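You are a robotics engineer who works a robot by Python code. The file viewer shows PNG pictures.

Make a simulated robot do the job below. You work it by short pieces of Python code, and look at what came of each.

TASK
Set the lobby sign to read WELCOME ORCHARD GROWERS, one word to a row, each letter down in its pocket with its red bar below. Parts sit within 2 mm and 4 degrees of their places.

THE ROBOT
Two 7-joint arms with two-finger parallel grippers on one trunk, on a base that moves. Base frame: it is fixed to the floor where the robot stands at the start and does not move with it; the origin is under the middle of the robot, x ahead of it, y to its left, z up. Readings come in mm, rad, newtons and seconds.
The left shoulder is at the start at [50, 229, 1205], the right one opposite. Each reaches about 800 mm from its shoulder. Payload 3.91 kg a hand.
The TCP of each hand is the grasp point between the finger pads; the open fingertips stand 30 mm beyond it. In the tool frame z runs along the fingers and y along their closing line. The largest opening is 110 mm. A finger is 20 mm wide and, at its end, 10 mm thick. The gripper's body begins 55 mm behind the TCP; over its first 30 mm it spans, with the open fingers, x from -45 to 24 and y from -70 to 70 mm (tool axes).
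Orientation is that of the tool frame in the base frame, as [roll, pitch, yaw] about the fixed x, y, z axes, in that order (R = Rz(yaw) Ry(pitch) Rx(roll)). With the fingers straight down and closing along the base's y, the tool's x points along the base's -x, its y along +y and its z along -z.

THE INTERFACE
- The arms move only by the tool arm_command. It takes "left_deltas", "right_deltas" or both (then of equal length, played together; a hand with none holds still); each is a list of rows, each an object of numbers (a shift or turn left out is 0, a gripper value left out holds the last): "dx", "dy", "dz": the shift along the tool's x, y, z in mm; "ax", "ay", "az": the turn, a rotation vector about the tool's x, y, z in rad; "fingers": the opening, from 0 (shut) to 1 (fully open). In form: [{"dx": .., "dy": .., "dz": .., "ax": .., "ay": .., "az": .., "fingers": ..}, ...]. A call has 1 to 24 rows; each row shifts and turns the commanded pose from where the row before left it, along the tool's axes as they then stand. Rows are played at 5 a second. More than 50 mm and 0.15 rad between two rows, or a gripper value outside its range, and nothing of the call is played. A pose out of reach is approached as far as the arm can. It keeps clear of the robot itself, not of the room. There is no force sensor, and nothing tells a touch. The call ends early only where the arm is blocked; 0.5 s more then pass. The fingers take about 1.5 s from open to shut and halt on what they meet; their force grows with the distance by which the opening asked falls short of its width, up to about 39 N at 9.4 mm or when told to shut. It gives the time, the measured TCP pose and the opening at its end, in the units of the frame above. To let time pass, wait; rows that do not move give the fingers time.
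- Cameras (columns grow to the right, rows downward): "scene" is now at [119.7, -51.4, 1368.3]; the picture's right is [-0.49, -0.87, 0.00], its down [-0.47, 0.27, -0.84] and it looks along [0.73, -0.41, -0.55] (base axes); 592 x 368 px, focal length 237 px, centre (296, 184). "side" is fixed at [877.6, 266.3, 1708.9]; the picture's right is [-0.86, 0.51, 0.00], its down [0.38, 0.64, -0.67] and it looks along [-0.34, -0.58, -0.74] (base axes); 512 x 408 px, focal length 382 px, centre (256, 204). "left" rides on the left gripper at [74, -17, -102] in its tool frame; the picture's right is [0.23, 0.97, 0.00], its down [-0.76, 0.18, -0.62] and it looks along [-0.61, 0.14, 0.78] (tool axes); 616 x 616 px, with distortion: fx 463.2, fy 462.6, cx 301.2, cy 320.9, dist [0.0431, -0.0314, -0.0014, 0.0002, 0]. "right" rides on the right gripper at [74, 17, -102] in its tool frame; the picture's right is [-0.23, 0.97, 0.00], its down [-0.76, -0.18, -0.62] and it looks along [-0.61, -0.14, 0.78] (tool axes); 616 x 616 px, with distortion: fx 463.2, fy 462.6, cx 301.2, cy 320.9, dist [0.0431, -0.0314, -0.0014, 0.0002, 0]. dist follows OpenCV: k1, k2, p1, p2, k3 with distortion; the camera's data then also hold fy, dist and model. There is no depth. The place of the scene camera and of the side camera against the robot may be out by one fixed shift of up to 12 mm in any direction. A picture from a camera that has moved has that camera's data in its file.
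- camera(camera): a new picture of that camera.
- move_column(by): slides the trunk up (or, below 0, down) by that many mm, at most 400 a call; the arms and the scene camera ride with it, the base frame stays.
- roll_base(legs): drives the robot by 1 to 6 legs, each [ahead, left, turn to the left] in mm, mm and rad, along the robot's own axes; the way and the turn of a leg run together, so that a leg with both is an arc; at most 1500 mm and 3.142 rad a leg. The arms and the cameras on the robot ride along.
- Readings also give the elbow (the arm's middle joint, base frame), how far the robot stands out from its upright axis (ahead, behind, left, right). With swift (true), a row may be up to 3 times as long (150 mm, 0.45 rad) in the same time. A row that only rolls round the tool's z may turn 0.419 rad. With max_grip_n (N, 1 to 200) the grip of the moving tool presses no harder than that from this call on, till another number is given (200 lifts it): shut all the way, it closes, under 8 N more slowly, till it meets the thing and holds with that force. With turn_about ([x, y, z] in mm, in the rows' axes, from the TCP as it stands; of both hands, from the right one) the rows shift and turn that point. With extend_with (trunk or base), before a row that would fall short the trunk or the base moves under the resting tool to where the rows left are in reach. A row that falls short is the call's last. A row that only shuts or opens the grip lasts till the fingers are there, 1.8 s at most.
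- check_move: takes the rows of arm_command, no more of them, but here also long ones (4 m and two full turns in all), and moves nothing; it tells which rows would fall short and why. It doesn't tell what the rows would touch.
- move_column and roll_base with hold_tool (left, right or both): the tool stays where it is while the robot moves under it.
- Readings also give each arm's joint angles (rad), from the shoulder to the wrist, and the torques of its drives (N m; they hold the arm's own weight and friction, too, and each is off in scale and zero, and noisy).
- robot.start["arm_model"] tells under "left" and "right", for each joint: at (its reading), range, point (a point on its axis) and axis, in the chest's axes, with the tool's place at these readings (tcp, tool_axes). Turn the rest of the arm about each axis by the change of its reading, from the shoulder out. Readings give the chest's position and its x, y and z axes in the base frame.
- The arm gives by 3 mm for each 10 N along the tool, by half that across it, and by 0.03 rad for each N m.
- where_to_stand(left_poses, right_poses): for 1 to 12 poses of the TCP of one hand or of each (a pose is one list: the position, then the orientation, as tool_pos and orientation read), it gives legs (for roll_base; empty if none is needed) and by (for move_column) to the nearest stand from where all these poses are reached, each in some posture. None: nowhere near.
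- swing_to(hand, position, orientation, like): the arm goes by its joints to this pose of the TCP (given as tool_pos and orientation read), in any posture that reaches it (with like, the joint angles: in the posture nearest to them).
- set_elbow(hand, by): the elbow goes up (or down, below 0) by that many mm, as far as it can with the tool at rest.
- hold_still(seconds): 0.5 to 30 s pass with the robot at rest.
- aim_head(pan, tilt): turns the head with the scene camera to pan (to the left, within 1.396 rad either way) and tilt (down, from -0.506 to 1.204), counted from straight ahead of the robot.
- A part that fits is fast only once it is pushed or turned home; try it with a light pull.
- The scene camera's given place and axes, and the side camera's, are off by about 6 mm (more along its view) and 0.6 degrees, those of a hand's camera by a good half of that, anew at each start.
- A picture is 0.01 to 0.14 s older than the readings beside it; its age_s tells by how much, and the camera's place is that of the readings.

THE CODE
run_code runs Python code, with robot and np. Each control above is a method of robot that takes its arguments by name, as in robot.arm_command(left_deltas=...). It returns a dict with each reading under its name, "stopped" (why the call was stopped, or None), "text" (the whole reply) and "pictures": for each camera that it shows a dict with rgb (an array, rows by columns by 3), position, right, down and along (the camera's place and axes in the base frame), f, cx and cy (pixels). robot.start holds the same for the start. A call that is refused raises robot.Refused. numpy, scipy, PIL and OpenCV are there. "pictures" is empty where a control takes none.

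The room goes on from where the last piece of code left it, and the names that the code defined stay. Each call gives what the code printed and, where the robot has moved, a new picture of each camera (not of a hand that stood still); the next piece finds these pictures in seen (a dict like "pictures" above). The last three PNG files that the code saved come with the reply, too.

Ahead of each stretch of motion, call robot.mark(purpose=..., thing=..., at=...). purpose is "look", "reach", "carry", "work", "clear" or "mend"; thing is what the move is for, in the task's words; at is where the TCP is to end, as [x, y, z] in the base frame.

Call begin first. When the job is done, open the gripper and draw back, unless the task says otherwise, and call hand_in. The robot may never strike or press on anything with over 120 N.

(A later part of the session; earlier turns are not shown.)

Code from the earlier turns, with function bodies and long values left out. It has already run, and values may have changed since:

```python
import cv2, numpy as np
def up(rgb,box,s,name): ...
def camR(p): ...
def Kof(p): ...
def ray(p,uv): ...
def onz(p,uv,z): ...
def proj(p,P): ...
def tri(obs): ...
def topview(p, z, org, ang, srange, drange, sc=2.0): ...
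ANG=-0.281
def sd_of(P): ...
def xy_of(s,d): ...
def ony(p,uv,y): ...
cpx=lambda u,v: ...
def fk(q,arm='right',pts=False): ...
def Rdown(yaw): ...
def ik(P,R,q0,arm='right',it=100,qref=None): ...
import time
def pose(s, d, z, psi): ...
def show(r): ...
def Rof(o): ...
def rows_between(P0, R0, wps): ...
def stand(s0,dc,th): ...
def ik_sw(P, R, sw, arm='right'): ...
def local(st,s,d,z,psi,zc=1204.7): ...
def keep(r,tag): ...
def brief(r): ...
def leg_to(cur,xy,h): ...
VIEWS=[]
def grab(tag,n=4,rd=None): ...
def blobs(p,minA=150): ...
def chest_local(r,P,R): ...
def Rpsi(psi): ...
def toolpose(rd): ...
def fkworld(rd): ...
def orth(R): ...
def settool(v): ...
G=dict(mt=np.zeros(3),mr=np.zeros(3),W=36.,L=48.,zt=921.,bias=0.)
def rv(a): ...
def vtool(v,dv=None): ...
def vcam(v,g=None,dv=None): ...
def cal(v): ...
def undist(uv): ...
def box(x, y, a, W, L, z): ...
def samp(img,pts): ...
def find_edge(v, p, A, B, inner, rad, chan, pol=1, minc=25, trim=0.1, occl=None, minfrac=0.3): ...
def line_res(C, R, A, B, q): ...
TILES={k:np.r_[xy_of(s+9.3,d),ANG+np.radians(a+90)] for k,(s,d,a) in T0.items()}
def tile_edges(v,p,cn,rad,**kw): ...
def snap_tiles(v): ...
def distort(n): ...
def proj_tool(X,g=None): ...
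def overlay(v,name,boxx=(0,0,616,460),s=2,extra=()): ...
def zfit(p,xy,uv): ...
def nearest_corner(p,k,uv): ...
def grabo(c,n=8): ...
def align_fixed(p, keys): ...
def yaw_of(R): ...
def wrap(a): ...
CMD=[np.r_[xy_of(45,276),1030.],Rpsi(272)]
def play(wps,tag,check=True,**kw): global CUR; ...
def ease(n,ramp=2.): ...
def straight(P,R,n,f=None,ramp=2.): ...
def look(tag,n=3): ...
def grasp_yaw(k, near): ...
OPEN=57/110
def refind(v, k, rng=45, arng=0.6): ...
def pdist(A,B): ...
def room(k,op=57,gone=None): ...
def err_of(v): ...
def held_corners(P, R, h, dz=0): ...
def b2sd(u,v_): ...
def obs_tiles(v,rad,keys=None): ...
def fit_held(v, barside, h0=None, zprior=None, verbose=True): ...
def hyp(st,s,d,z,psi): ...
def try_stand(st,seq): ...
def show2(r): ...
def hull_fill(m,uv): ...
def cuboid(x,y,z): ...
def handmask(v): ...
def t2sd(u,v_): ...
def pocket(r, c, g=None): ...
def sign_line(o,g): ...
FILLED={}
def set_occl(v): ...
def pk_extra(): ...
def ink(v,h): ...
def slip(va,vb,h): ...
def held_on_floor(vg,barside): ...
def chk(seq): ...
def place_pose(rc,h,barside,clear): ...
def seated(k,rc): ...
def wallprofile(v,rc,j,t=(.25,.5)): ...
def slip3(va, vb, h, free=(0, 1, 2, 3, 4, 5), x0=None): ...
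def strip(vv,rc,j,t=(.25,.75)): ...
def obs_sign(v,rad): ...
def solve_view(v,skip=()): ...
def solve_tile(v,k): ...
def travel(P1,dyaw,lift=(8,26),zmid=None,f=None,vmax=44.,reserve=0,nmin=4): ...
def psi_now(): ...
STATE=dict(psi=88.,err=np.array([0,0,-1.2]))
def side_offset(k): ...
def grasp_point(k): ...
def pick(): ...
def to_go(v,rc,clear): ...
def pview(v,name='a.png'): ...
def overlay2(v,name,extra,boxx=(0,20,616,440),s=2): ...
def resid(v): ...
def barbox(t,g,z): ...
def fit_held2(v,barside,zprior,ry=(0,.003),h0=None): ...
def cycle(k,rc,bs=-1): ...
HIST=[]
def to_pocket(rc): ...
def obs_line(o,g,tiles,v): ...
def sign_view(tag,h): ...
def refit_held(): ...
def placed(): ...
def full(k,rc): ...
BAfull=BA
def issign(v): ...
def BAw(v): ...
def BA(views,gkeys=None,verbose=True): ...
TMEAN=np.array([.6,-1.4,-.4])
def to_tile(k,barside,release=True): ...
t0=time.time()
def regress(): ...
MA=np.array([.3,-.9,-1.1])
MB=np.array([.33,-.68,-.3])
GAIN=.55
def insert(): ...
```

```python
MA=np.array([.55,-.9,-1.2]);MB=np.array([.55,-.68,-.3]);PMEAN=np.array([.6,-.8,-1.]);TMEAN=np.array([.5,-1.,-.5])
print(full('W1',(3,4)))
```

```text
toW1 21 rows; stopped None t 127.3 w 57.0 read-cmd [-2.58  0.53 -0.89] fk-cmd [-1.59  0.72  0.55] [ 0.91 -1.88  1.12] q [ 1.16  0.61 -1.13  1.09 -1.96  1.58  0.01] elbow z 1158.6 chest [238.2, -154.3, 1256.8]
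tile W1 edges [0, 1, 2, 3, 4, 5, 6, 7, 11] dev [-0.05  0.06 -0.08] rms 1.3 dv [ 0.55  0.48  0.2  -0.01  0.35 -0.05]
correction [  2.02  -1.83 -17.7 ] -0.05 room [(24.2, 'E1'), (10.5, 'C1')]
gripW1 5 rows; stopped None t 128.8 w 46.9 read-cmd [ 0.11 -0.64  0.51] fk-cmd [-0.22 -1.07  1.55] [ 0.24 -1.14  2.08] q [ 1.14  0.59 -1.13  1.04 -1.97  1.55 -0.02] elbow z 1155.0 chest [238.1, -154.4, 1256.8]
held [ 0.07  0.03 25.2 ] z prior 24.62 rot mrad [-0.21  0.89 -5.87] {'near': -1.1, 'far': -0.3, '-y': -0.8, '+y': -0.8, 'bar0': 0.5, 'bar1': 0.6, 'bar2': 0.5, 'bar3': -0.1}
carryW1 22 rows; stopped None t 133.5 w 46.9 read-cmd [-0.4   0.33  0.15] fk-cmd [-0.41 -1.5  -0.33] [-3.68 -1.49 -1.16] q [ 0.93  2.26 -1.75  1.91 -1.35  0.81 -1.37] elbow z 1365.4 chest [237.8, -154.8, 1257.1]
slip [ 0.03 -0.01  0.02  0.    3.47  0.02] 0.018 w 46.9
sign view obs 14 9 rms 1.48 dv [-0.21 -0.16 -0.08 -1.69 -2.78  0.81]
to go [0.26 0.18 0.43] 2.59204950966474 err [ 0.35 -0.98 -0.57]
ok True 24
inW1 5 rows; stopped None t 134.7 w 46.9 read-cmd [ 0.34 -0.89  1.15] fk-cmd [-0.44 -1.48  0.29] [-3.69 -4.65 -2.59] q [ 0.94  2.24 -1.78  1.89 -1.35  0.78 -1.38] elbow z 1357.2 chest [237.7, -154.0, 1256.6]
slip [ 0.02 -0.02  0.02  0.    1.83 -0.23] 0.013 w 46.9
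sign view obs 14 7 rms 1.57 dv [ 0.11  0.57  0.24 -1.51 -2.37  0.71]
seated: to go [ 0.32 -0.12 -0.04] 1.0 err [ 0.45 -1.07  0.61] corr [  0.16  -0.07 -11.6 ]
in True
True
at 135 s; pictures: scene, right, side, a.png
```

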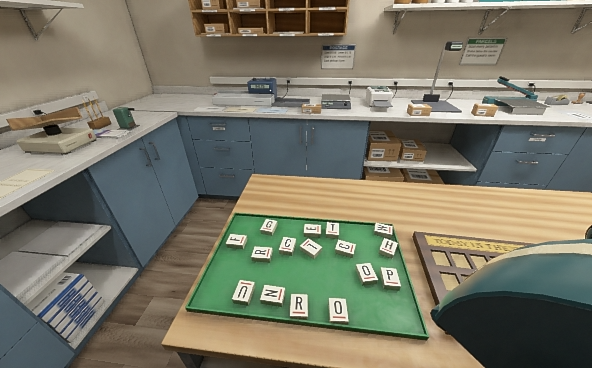

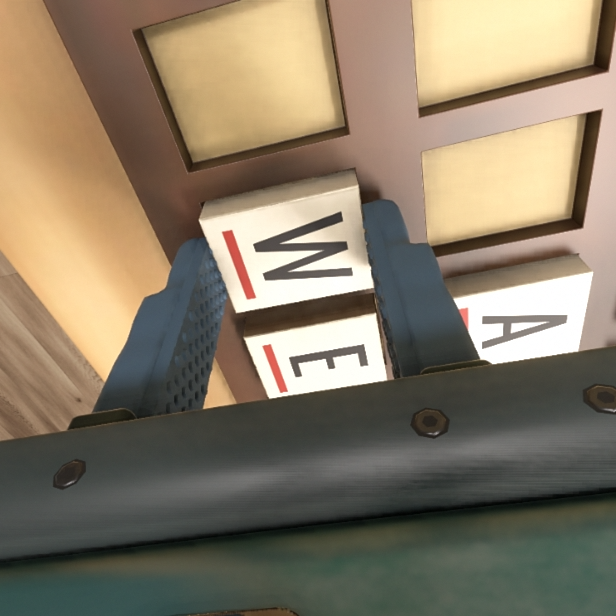

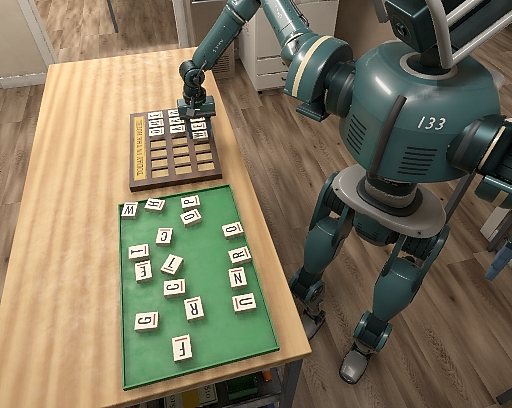

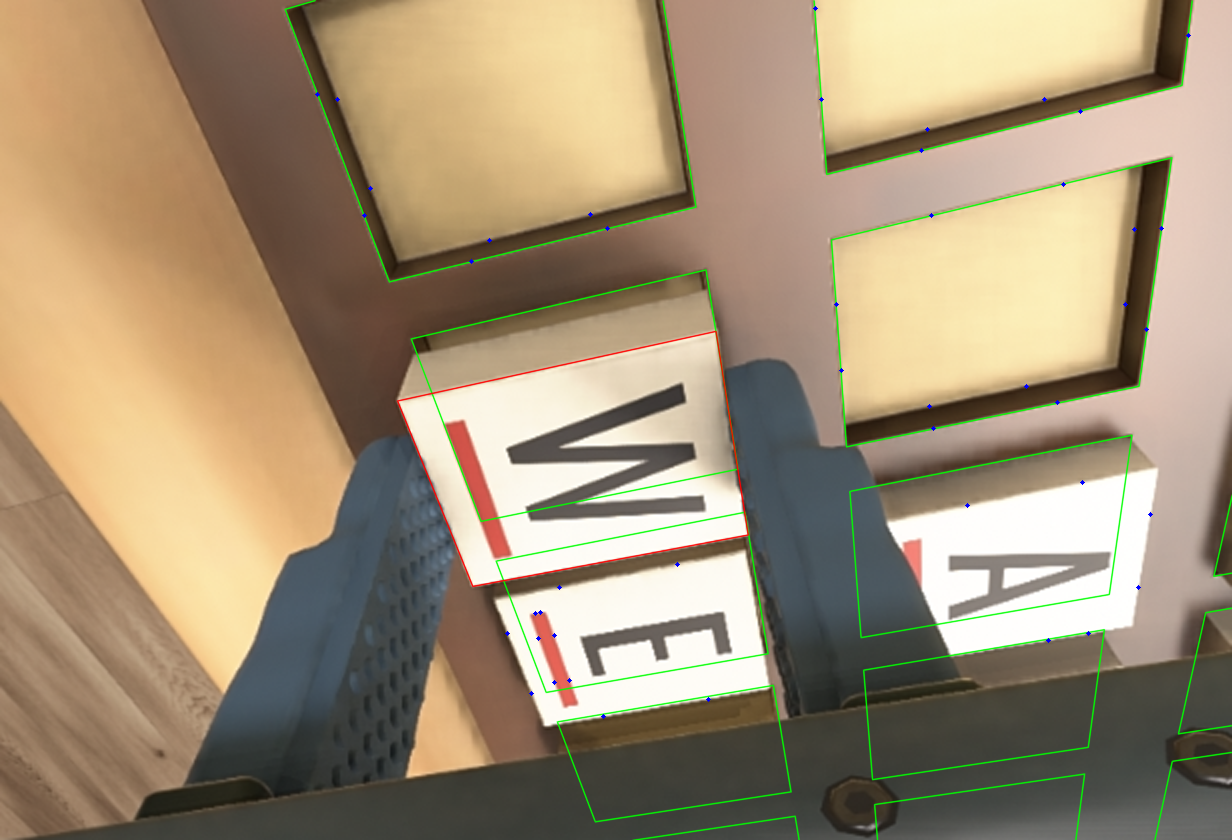

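```python
TMEAN=np.array([.2,-.8,-.4]);print(full('H',(2,4)))
```

```text
toH 15 rows; stopped None t 138.4 w 56.9 read-cmd [-1.33 -0.67  0.81] fk-cmd [-2.14 -0.7  -1.31] [-2.45 -1.31 -0.14] q [ 0.81  1.49 -1.07  1.72 -1.68  1.32 -0.28] elbow z 1228.9 chest [236.5, -154.1, 1254.0]
tile H edges [0, 1, 2, 3, 4, 5, 6, 7, 11] dev [-0.05  0.03  0.14] rms 1.0 dv [ 0.35  0.4  -0.32 -1.59 -1.65  0.04]
correction [  0.23   0.08 -17.91] 0.16 room [(8.5, 'W2'), (32.8, 'P')]
gripH 5 rows; stopped None t 139.9 w 46.9 read-cmd [ 0.64  0.05 -0.69] fk-cmd [-0.82 -0.03 -1.15] [-1.57 -3.38  6.09] q [ 0.78  1.46 -1.09  1.7  -1.7   1.28 -0.29] elbow z 1224.5 chest [236.6, -154.1, 1254.0]
held [-0.98 -0.04 23.95] z prior 24.03 rot mrad [ 0.17 -2.78  0.45] {'near': 0.3, 'far': 0.2, '-y': -0.9, '+y': -0.2, 'bar0': 0.3, 'bar1': -0.0, 'bar2': 0.6, 'bar3': 0.3}
carryH 15 rows; stopped None t 143.4 w 46.9 read-cmd [0.96 0.16 1.1 ] fk-cmd [-1.08 -1.   -0.87] [-6.19 -2.78  1.53] q [ 0.9   2.09 -1.63  1.7  -1.28  0.9  -1.41] elbow z 1337.6 chest [236.6, -154.1, 1253.5]
slip [-0.    0.    0.    0.    2.13 -0.36] 0.009 w 46.9
sign view obs 19 16 rms 1.61 dv [ 0.33  0.22 -0.35 -0.75 -2.1   0.22]
to go [ 0.09 -0.66  0.74] -0.3646894751563323 err [ 1.19 -1.09 -0.26]
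ok True 20
inH 5 rows; stopped None t 144.8 w 46.9 read-cmd [ 1.06 -1.82  1.37] fk-cmd [-1.02 -0.68 -0.26] [ 2.98 -3.72 -0.29] q [ 0.9   2.07 -1.66  1.68 -1.27  0.87 -1.42] elbow z 1334.5 chest [236.3, -153.9, 1253.6]
slip [-0.   -0.    0.    0.    3.49 -0.34] 0.012 w 46.9
sign view obs 17 15 rms 1.47 dv [ 0.14  0.49  0.25 -1.83 -0.95 -0.08]
seated: to go [ 0.5  -0.16 -0.22] 0.6 err [ 0.9  -1.31  0.6 ] corr [ -0.3   -0.02 -11.77]
in True
True
at 145 s; pictures: scene, right, side, a.png
```

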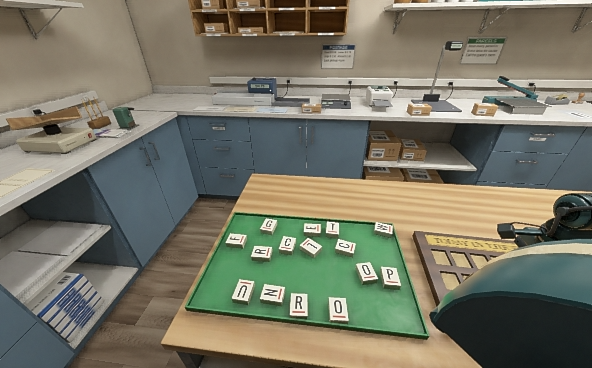

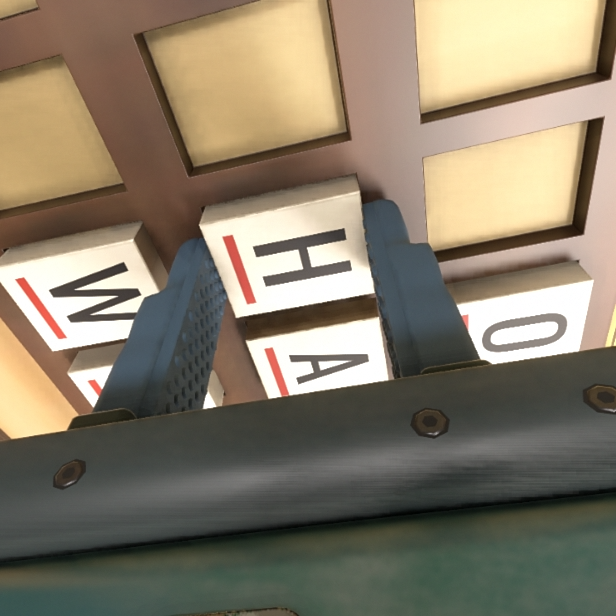

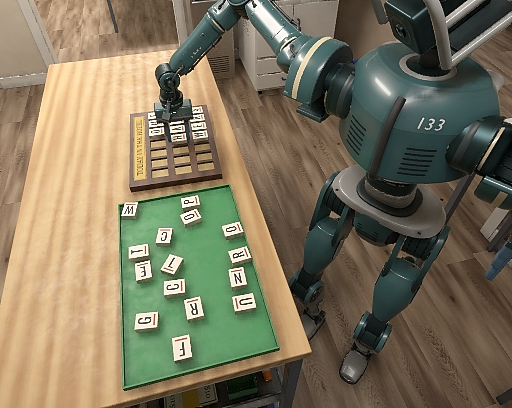

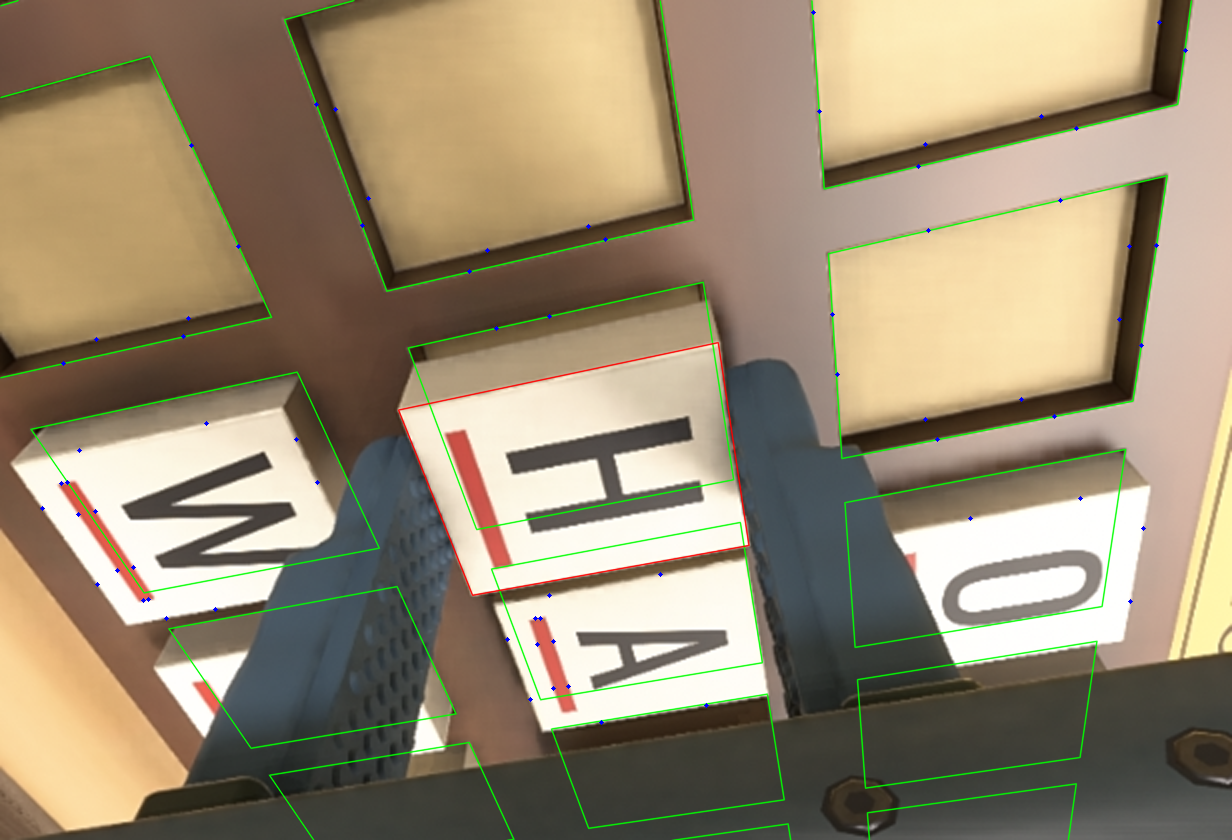

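```python
MA=np.array([.7,-1.05,-1.]);MB=np.array([.65,-1.03,-.2]);PMEAN=np.array([.65,-1.,-.8]);GAIN=.6
print(full('C1',(1,4)))
```

```text
toC1 20 rows; stopped None t 149.5 w 56.9 read-cmd [-0.51 -0.36  1.81] fk-cmd [ 0.46 -0.1   3.56] [ 0.54 -4.08  3.98] q [ 1.1   0.74 -1.16  1.49 -1.92  1.61 -0.18] elbow z 1151.4 chest [238.5, -154.2, 1254.5]
tile C1 edges [0, 1, 2, 3, 4, 5, 6, 7, 11] dev [0.09 0.14 0.11] rms 1.2 dv [-0.4   0.03 -0.64 -0.08  0.27  0.61]
correction [  0.58  -0.01 -19.94] -0.17 room [(28.8, 'E1'), (25.6, 'R1')]
gripC1 5 rows; stopped None t 151.1 w 46.8 read-cmd [ 1.61 -0.15  1.34] fk-cmd [ 0.3  -0.4   2.08] [ 0.7  -6.31  0.02] q [ 1.07  0.73 -1.18  1.46 -1.94  1.57 -0.19] elbow z 1146.8 chest [238.4, -154.3, 1254.5]
held [ 0.06  0.   23.46] z prior 23.66 rot mrad [ 0.69 -2.56 -6.56] {'near': 0.1, 'far': 0.2, '-y': -1.0, '+y': 0.3, 'bar0': 0.2, 'bar1': 0.3, 'bar2': 1.0, 'bar3': 0.2}
carryC1 21 rows; stopped None t 155.6 w 46.8 read-cmd [-0.25 -0.72 -0.11] fk-cmd [ 0.3   0.66 -1.07] [-5.26 -3.06  1.53] q [ 0.86  1.9  -1.51  1.42 -1.22  1.   -1.46] elbow z 1314.0 chest [237.5, -154.2, 1257.7]
slip [ 0.05 -0.    0.02  0.    1.3   0.02] 0.009 w 46.8
sign view obs 7 15 rms 1.49 dv [ 0.55 -0.24 -0.89  1.    3.62 -1.6 ]
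to go [-0.67  0.04 -0.32] 0.538745842264543 err [ 0.83 -0.35 -1.13]
ok True 23
inC1 5 rows; stopped None t 156.9 w 46.8 read-cmd [ 0.43 -0.43  0.37] fk-cmd [-0.18  0.01  0.04] [-5.91 -4.96  1.21] q [ 0.86  1.88 -1.54  1.41 -1.22  0.98 -1.47] elbow z 1309.0 chest [237.4, -154.1, 1257.7]
slip [ 0.05 -0.    0.01  0.    1.04  0.02] 0.009 w 46.8
sign view obs 7 14 rms 1.23 dv [ 0.26 -0.19 -0.41  0.66  3.47 -1.46]
seated: to go [ 0.06  0.06 -0.24] 0.8 err [ 0.65 -0.65  0.09] corr [ -0.08  -0.39 -11.08]
in True
True
at 157 s; pictures: scene, right, side, a.png
```

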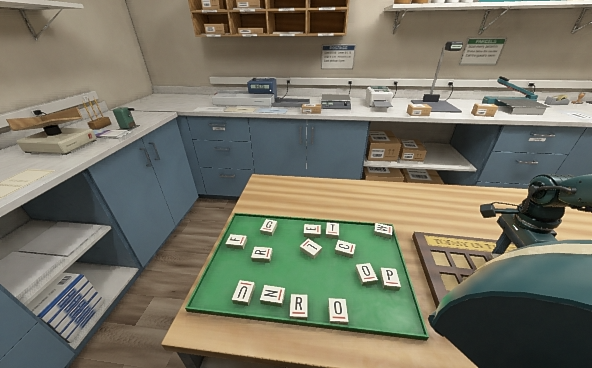

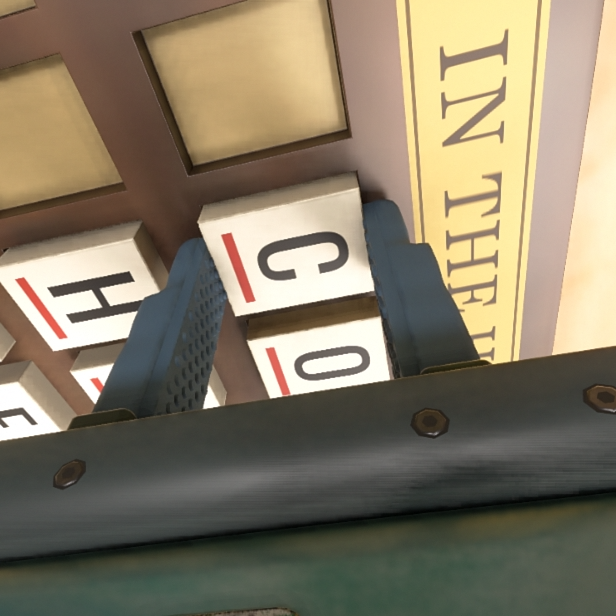

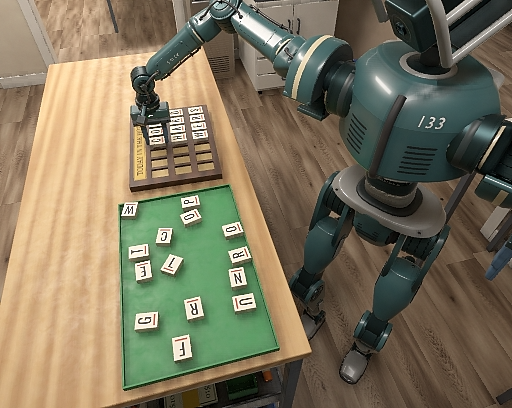

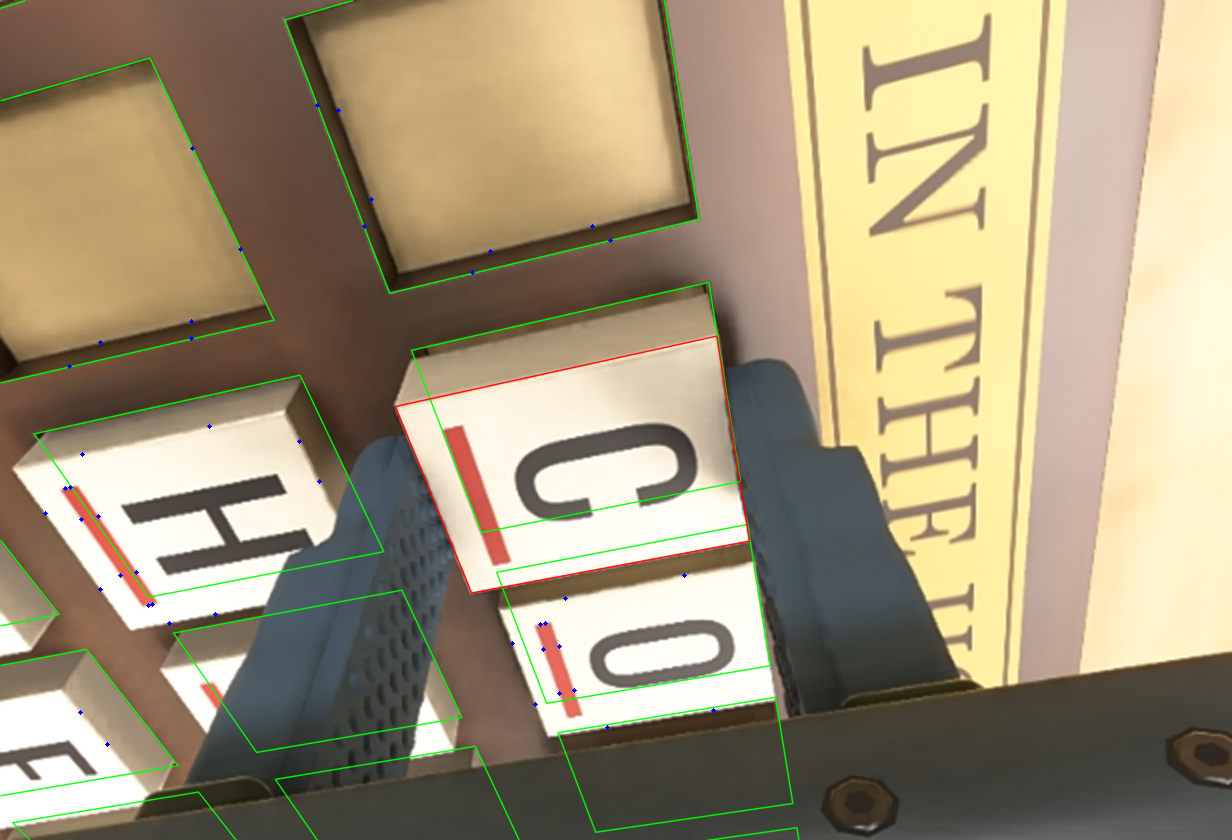

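```python
print(full('L',(1,3)))
```

```text
toL 20 rows; stopped None t 161.5 w 56.9 read-cmd [ 0.19 -0.45 -1.99] fk-cmd [-1.26  0.55 -0.45] [ 2.42 -1.36 -1.97] q [ 0.96  0.92 -1.04  1.64 -1.93  1.61  1.84] elbow z 1145.9 chest [237.7, -153.6, 1255.5]
tile L edges [0, 1, 2, 3, 4, 5, 6, 7, 11] dev [ 0.13 -0.14 -0.17] rms 0.9 dv [-0.14 -0.5  -0.09  1.5   0.21 -0.44]
correction [  0.34   0.2  -17.28] 0.0 room [(29.9, 'C2'), (19.8, 'E1')]
gripL 5 rows; stopped None t 163.2 w 47.2 read-cmd [-0.46 -0.65  0.29] fk-cmd [-0.66  0.07  0.51] [ 2.42 -1.36 -0.02] q [ 0.94  0.91 -1.05  1.61 -1.95  1.58  1.83] elbow z 1141.9 chest [237.6, -153.6, 1255.5]
held [ 0.44  0.08 24.6 ] z prior 24.3 rot mrad [-0.41  0.39 -2.32] {'near': 0.5, 'far': -0.4, '-y': -1.2, '+y': -0.6, 'bar0': 0.2, 'bar1': -1.2, 'bar2': 0.3, 'bar3': 0.4}
carryL 21 rows; stopped None t 167.7 w 47.2 read-cmd [ 1.12 -0.2   0.75] fk-cmd [-0.85 -0.58  0.25] [-3.99 -2.44 -2.71] q [ 0.79  1.89 -1.4   1.55 -1.3   1.01 -1.3 ] elbow z 1313.8 chest [237.0, -154.2, 1256.9]
slip [ 0.01 -0.    0.01  0.    4.55 -0.3 ] 0.011 w 47.2
sign view obs 15 8 rms 1.32 dv [ 0.67  0.33  0.03  0.35 -1.26 -1.09]
to go [-0.45 -0.49  0.72] 3.195805712074673 err [ 1.26 -0.73 -0.08]
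ok True 24
inL 5 rows; stopped None t 168.9 w 47.2 read-cmd [-0.74 -0.13  2.76] fk-cmd [-0.51  0.03  2.49] [-3.35 -0.55 -4.63] q [ 0.79  1.87 -1.42  1.53 -1.29  0.98 -1.3 ] elbow z 1311.6 chest [236.7, -153.8, 1257.0]
slip [ 0.01 -0.    0.01  0.    4.63 -0.35] 0.01 w 47.2
sign view obs 13 6 rms 1.09 dv [ 0.95 -0.41 -0.32 -1.42  0.12 -0.53]
seated: to go [-0.53  0.01  0.61] 3.1 err [ 1.14 -0.33  1.56] corr [ -0.34  -0.16 -11.71]
in True
True
at 169 s; pictures: scene, right, side, a.png
```

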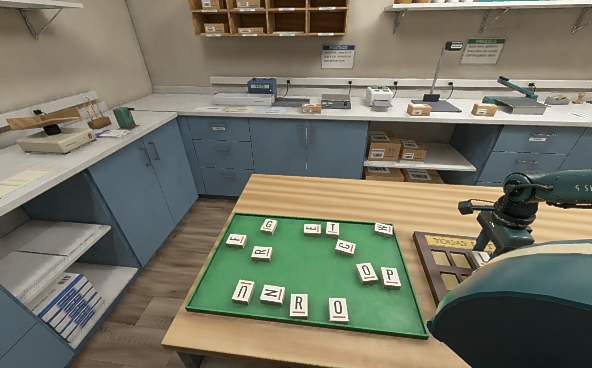

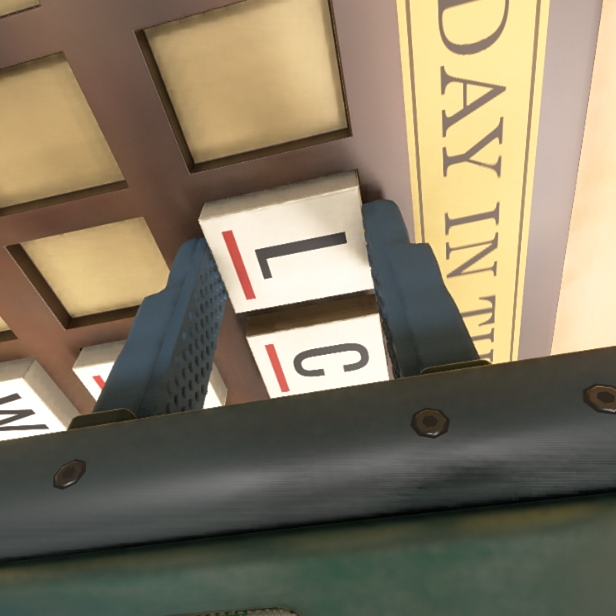

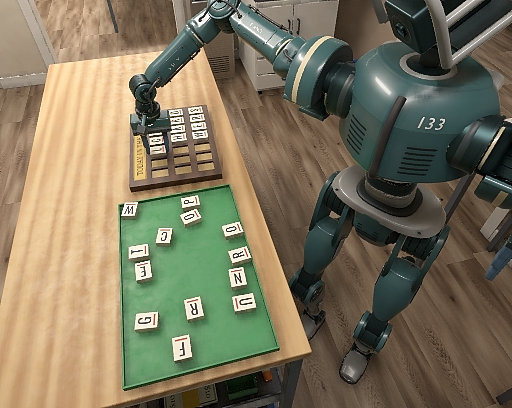

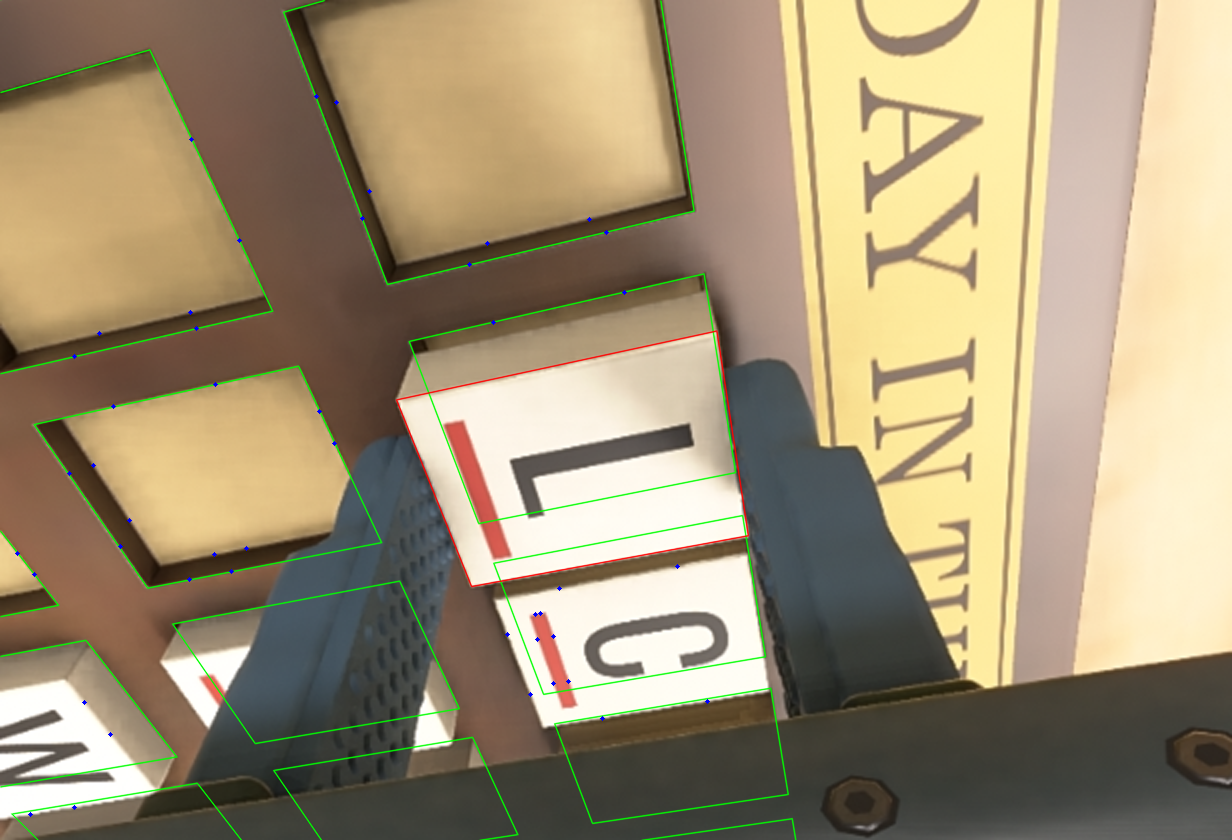

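```python
MA=np.array([.8,-.9,-.8]);MB=np.array([.75,-.8,0.]);PMEAN=np.array([.8,-.85,-.6])
print(full('C2',(2,3)))
```

```text
toC2 15 rows; stopped None t 172.5 w 57.0 read-cmd [-0.62 -1.6  -0.39] fk-cmd [-1.4  -0.72  0.18] [-2.74  0.46  6.3 ] q [ 0.94  1.2  -1.11  1.73 -1.81  1.48 -1.77] elbow z 1186.8 chest [237.0, -154.2, 1257.4]
tile C2 edges [0, 1, 2, 3, 4, 5, 6, 7, 11] dev [-0.03  0.13 -0.19] rms 1.4 dv [ 1.09 -0.09  0.05  0.88  0.01 -0.36]
correction [ -0.18  -0.32 -18.15] -0.4 room [(23.1, 'T'), (32.3, 'O2')]
gripC2 5 rows; stopped None t 174.0 w 46.6 read-cmd [ 0.06  0.52 -1.05] fk-cmd [-0.21  0.04  1.65] [-1.88 -0.04  4.22] q [ 0.92  1.18 -1.12  1.71 -1.83  1.44 -1.77] elbow z 1185.1 chest [236.9, -154.2, 1257.4]
held [ 1.   -0.   24.28] z prior 24.2 rot mrad [ 0.26  0.58 -2.34] {'near': -0.4, 'far': -0.3, '-y': 0.5, '+y': -0.1, 'bar0': 0.9, 'bar1': 0.2, 'bar2': 0.5, 'bar3': 0.2}
carryC2 16 rows; stopped None t 177.5 w 46.6 read-cmd [ 0.79 -2.53 -1.93] fk-cmd [-0.04 -2.21 -0.58] [-5.25 -3.09  4.32] q [ 0.84  2.07 -1.55  1.81 -1.35  0.89 -1.24] elbow z 1345.7 chest [238.5, -154.4, 1255.0]
slip [ 0.03  0.01  0.    0.   -4.03 -1.3 ] 0.013 w 46.6
sign view obs 17 16 rms 1.71 dv [-0.34 -0.34  0.56 -2.16  1.06  0.17]
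to go [1.34 0.02 0.15] -4.938958413034378 err [ 0.36 -2.11 -0.44]
ok True 22
inC2 5 rows; stopped None t 178.8 w 46.6 read-cmd [ 1.08 -1.71  1.54] fk-cmd [ 1.52 -2.13  1.76] [2.41 0.87 0.27] q [ 0.83  2.05 -1.57  1.79 -1.34  0.87 -1.23] elbow z 1338.9 chest [238.4, -153.8, 1255.7]
slip [ 0.02 -0.    0.01  0.   -4.84 -1.46] 0.014 w 46.6
sign view obs 17 15 rms 1.51 dv [ 0.04  0.44 -0.33 -2.09  0.74  1.05]
seated: to go [-0.31 -0.37  0.05] 3.2 err [ 0.94 -1.36  0.86] corr [  0.31   0.68 -11.37]
in True
True
at 179 s; pictures: scene, right, side, a.png
```

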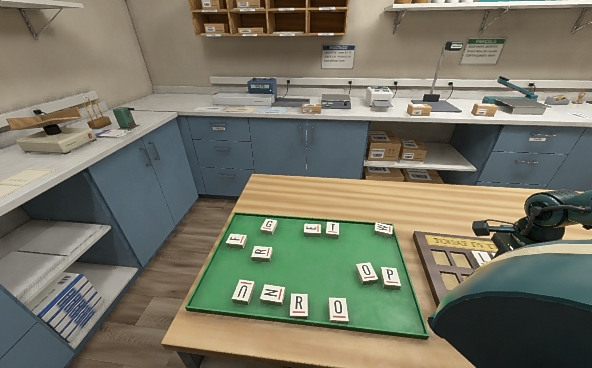

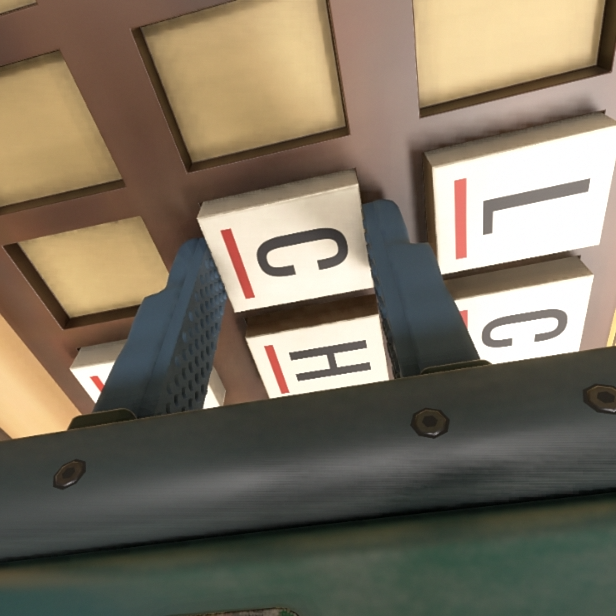

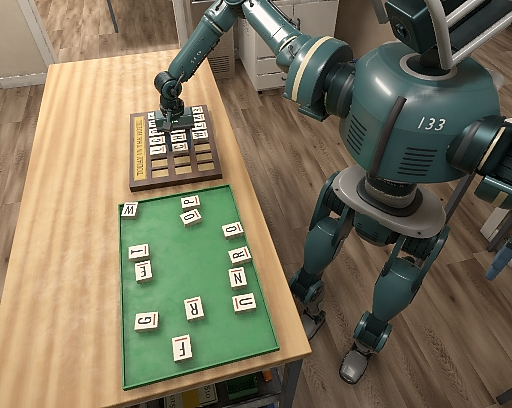

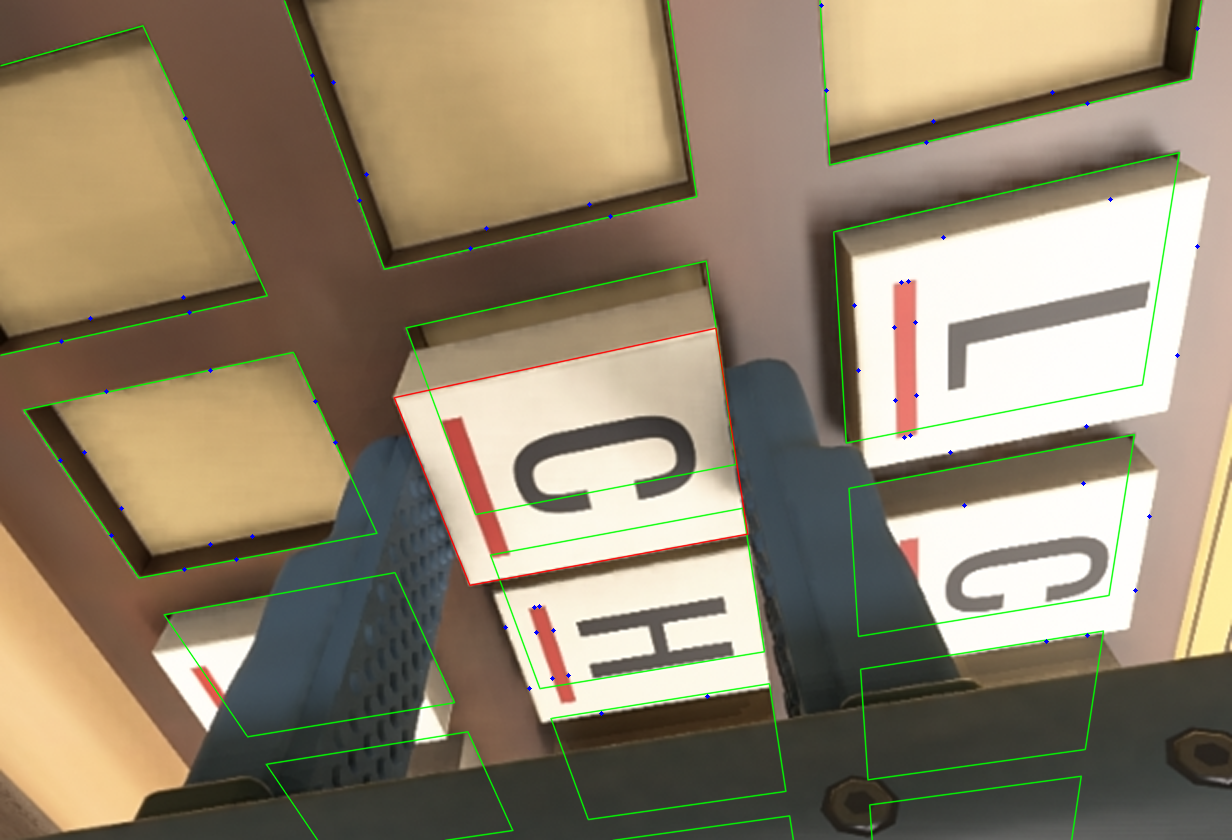

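```python
DEPTH=5.3;print(full('O3',(3,3)))
```

```text
toO3 16 rows; stopped None t 182.6 w 57.1 read-cmd [ 0.08 -0.74 -1.39] fk-cmd [-0.64  0.33 -2.1 ] [-4.46 -1.69 -4.5 ] q [ 0.79  1.23 -1.13  2.33 -1.96  1.52  0.05] elbow z 1178.6 chest [237.9, -153.3, 1255.6]
tile O3 edges [0, 1, 2, 3, 4, 5, 6, 7, 11] dev [-0.12 -0.08  0.01] rms 0.9 dv [-0.02 -0.45  0.43 -0.33 -0.46 -0.4 ]
correction [  0.54   0.18 -16.91] 0.32 room [(54.8, 'R3'), (55.2, 'R3')]
gripO3 5 rows; stopped None t 184.6 w 47.1 read-cmd [ 1.04 -0.61 -0.38] fk-cmd [ 0.07  0.87 -1.57] [-3.06  0.03 -0.08] q [ 0.76  1.22 -1.16  2.31 -2.    1.49  0.03] elbow z 1169.3 chest [237.9, -153.4, 1255.6]
held [-0.12  0.01 25.07] z prior 25.02 rot mrad [ 0.27  0.89 -3.63] {'near': -0.1, 'far': -0.3, '-y': -0.5, '+y': 0.1, 'bar0': 0.2, 'bar1': -0.1, 'bar2': 0.6, 'bar3': 0.1}
carryO3 17 rows; stopped None t 188.3 w 47.1 read-cmd [ 0.56 -1.64 -1.52] fk-cmd [ 1.32 -1.9  -1.53] [-1.71  1.2   3.6 ] q [ 0.82  2.23 -1.66  2.03 -1.42  0.76 -1.18] elbow z 1374.1 chest [238.3, -154.5, 1255.6]
slip [ 0.04  0.01  0.    0.   -1.76 -0.35] 0.009 w 47.1
sign view obs 10 16 rms 1.78 dv [ 0.3   0.39 -0.18 -0.85  0.1   1.51]
to go [ 0.46 -0.79 -1.33] -4.230214128508436 err [ 1.41 -1.54 -1.92]
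ok True 23
inO3 5 rows; stopped None t 189.6 w 47.1 read-cmd [ 1.58 -0.67  0.46] fk-cmd [ 1.15 -1.3   0.29] [-4.95 -2.1  -3.86] q [ 0.81  2.21 -1.68  2.03 -1.44  0.73 -1.15] elbow z 1371.5 chest [238.0, -154.3, 1255.6]
slip [ 0.04  0.01  0.    0.   -1.37 -0.3 ] 0.008 w 47.1
sign view obs 8 15 rms 1.34 dv [-0.72 -0.09 -0.44  0.26 -0.86  0.5 ]
seated: to go [-0.07  0.26 -0.1 ] 5.3 err [ 0.89 -1.04 -0.17] corr [ -0.31   0.33 -10.48]
in True
True
at 190 s; pictures: scene, right, side, a.png
```

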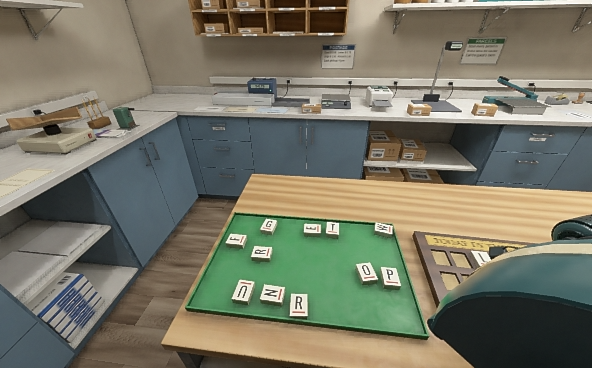

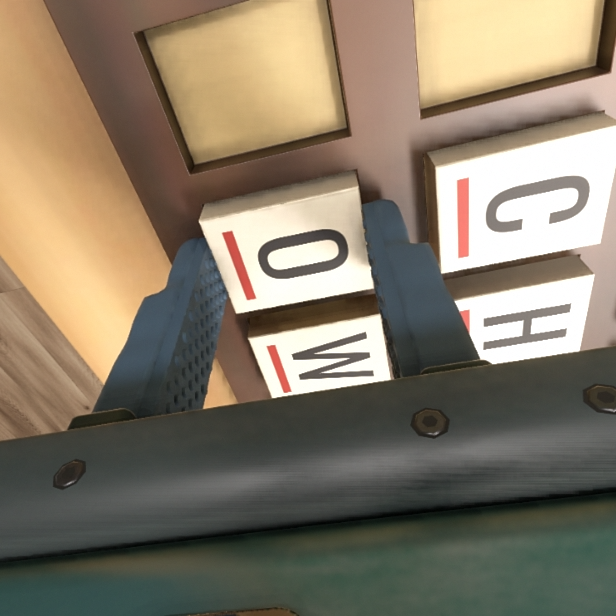

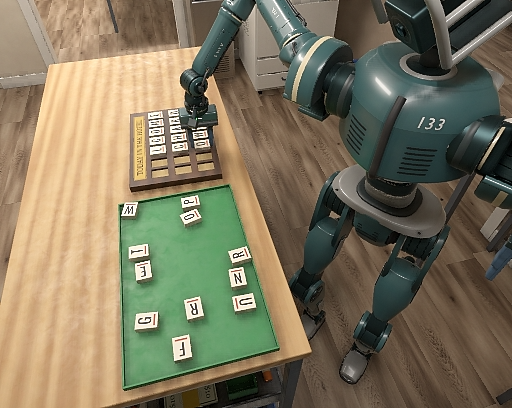

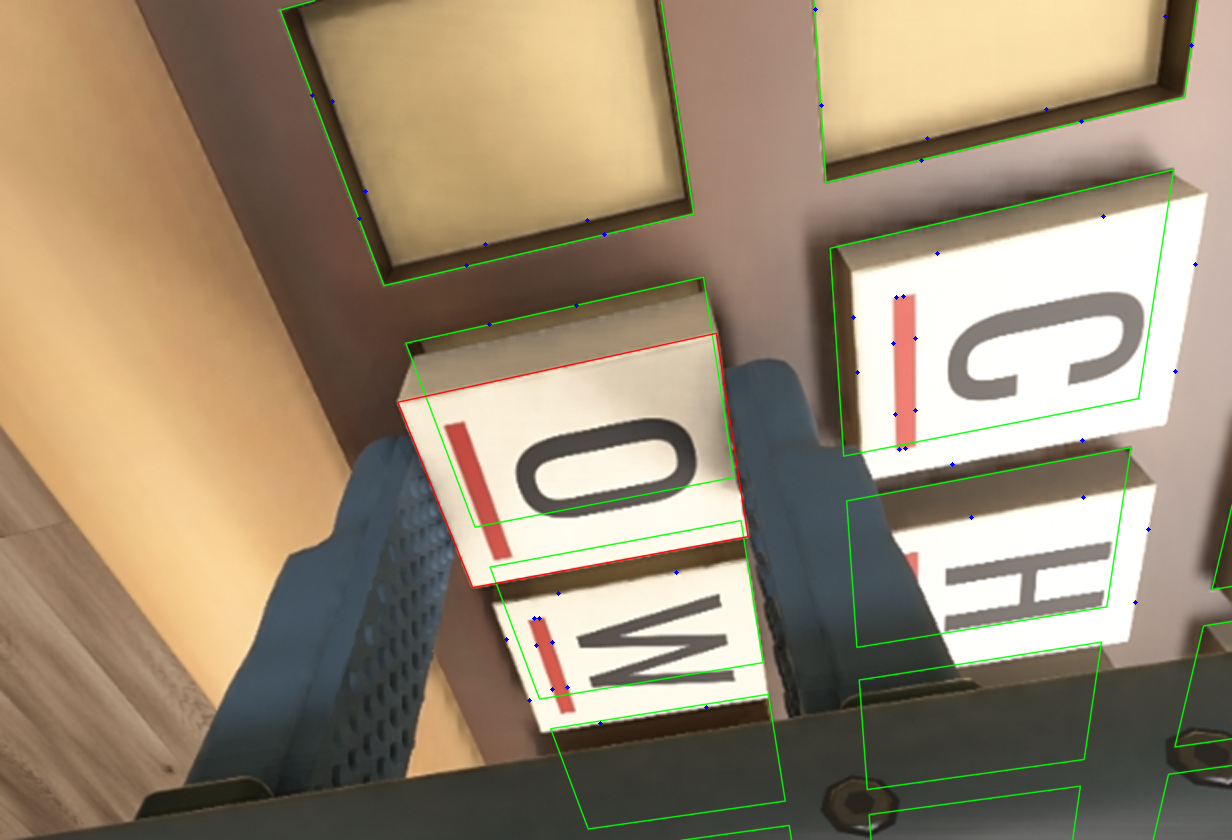

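```python
DEPTH=6.;print(room('E1'),side_offset('E1'));print(full('E1',(1,2)))
```

```text
[(68.6, 'T'), (1.8, 'T')] 1.35
toE1 18 rows; stopped None t 193.8 w 57.1 read-cmd [-0.2   1.35  0.31] fk-cmd [-0.18  0.34 -1.05] [-0.18 -3.05 -1.49] q [ 1.11  0.83 -1.14  1.31 -1.89  1.56 -2.13] elbow z 1161.8 chest [237.9, -154.9, 1253.3]
tile E1 edges [0, 1, 2, 3, 4, 5, 6, 7, 11] dev [-0.01 -0.11 -0.03] rms 1.8 dv [-0.08 -0.52  0.67 -0.25  0.31  0.13]
correction [ -0.43  -1.54 -18.73] 0.04 room [(68.7, 'T'), (1.9, 'T')]
gripE1 5 rows; stopped None t 195.3 w 47.1 read-cmd [-0.47 -0.8   0.84] fk-cmd [ 1.12 -1.14 -1.15] [-0.83 -0.82 -4.21] q [ 1.08  0.83 -1.15  1.29 -1.9   1.52 -2.14] elbow z 1156.5 chest [238.0, -154.9, 1253.3]
held [ 0.63 -0.05 23.18] z prior 23.41 rot mrad [ 0.93 -0.45 -2.59] {'near': -0.3, 'far': 0.0, '-y': 0.4, '+y': 0.6, 'bar0': 0.4, 'bar1': 0.2, 'bar2': 0.7, 'bar3': -0.1}
carryE1 17 rows; stopped None t 199.0 w 47.1 read-cmd [-1.16 -0.58 -0.13] fk-cmd [-0.11 -1.12 -1.34] [-4.62 -1.18  0.57] q [ 0.72  1.86 -1.29  1.65 -1.37  1.02 -1.14] elbow z 1309.8 chest [238.0, -154.9, 1253.3]
slip [ 0.03 -0.    0.02  0.    5.79 -0.31] 0.013 w 47.1
sign view obs 15 8 rms 1.47 dv [ 0.56  0.44 -0.39  1.44  2.94 -0.83]
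to go [ 0.23  0.51 -0.06] 0.1788677054097576 err [ 0.24 -0.9  -0.66]
ok True 21
inE1 5 rows; stopped None t 200.3 w 47.1 read-cmd [ 1.46 -1.53  0.4 ] fk-cmd [ 0.01 -1.51 -0.89] [ 4.93 -1.03  1.46] q [ 0.71  1.84 -1.31  1.62 -1.36  0.99 -1.15] elbow z 1306.9 chest [237.5, -154.6, 1253.3]
slip [ 0.02 -0.01  0.02  0.    2.18 -0.55] 0.01 w 47.1
sign view obs 13 6 rms 1.31 dv [-0.31 -0.05 -0.29  0.62  3.28 -0.6 ]
seated: to go [ 0.52 -0.48 -0.26] -0.1 err [ 0.7  -1.45  0.42] corr [  0.38  -0.05 -11.24]
in True
True
at 200 s; pictures: scene, right, side, a.png
```

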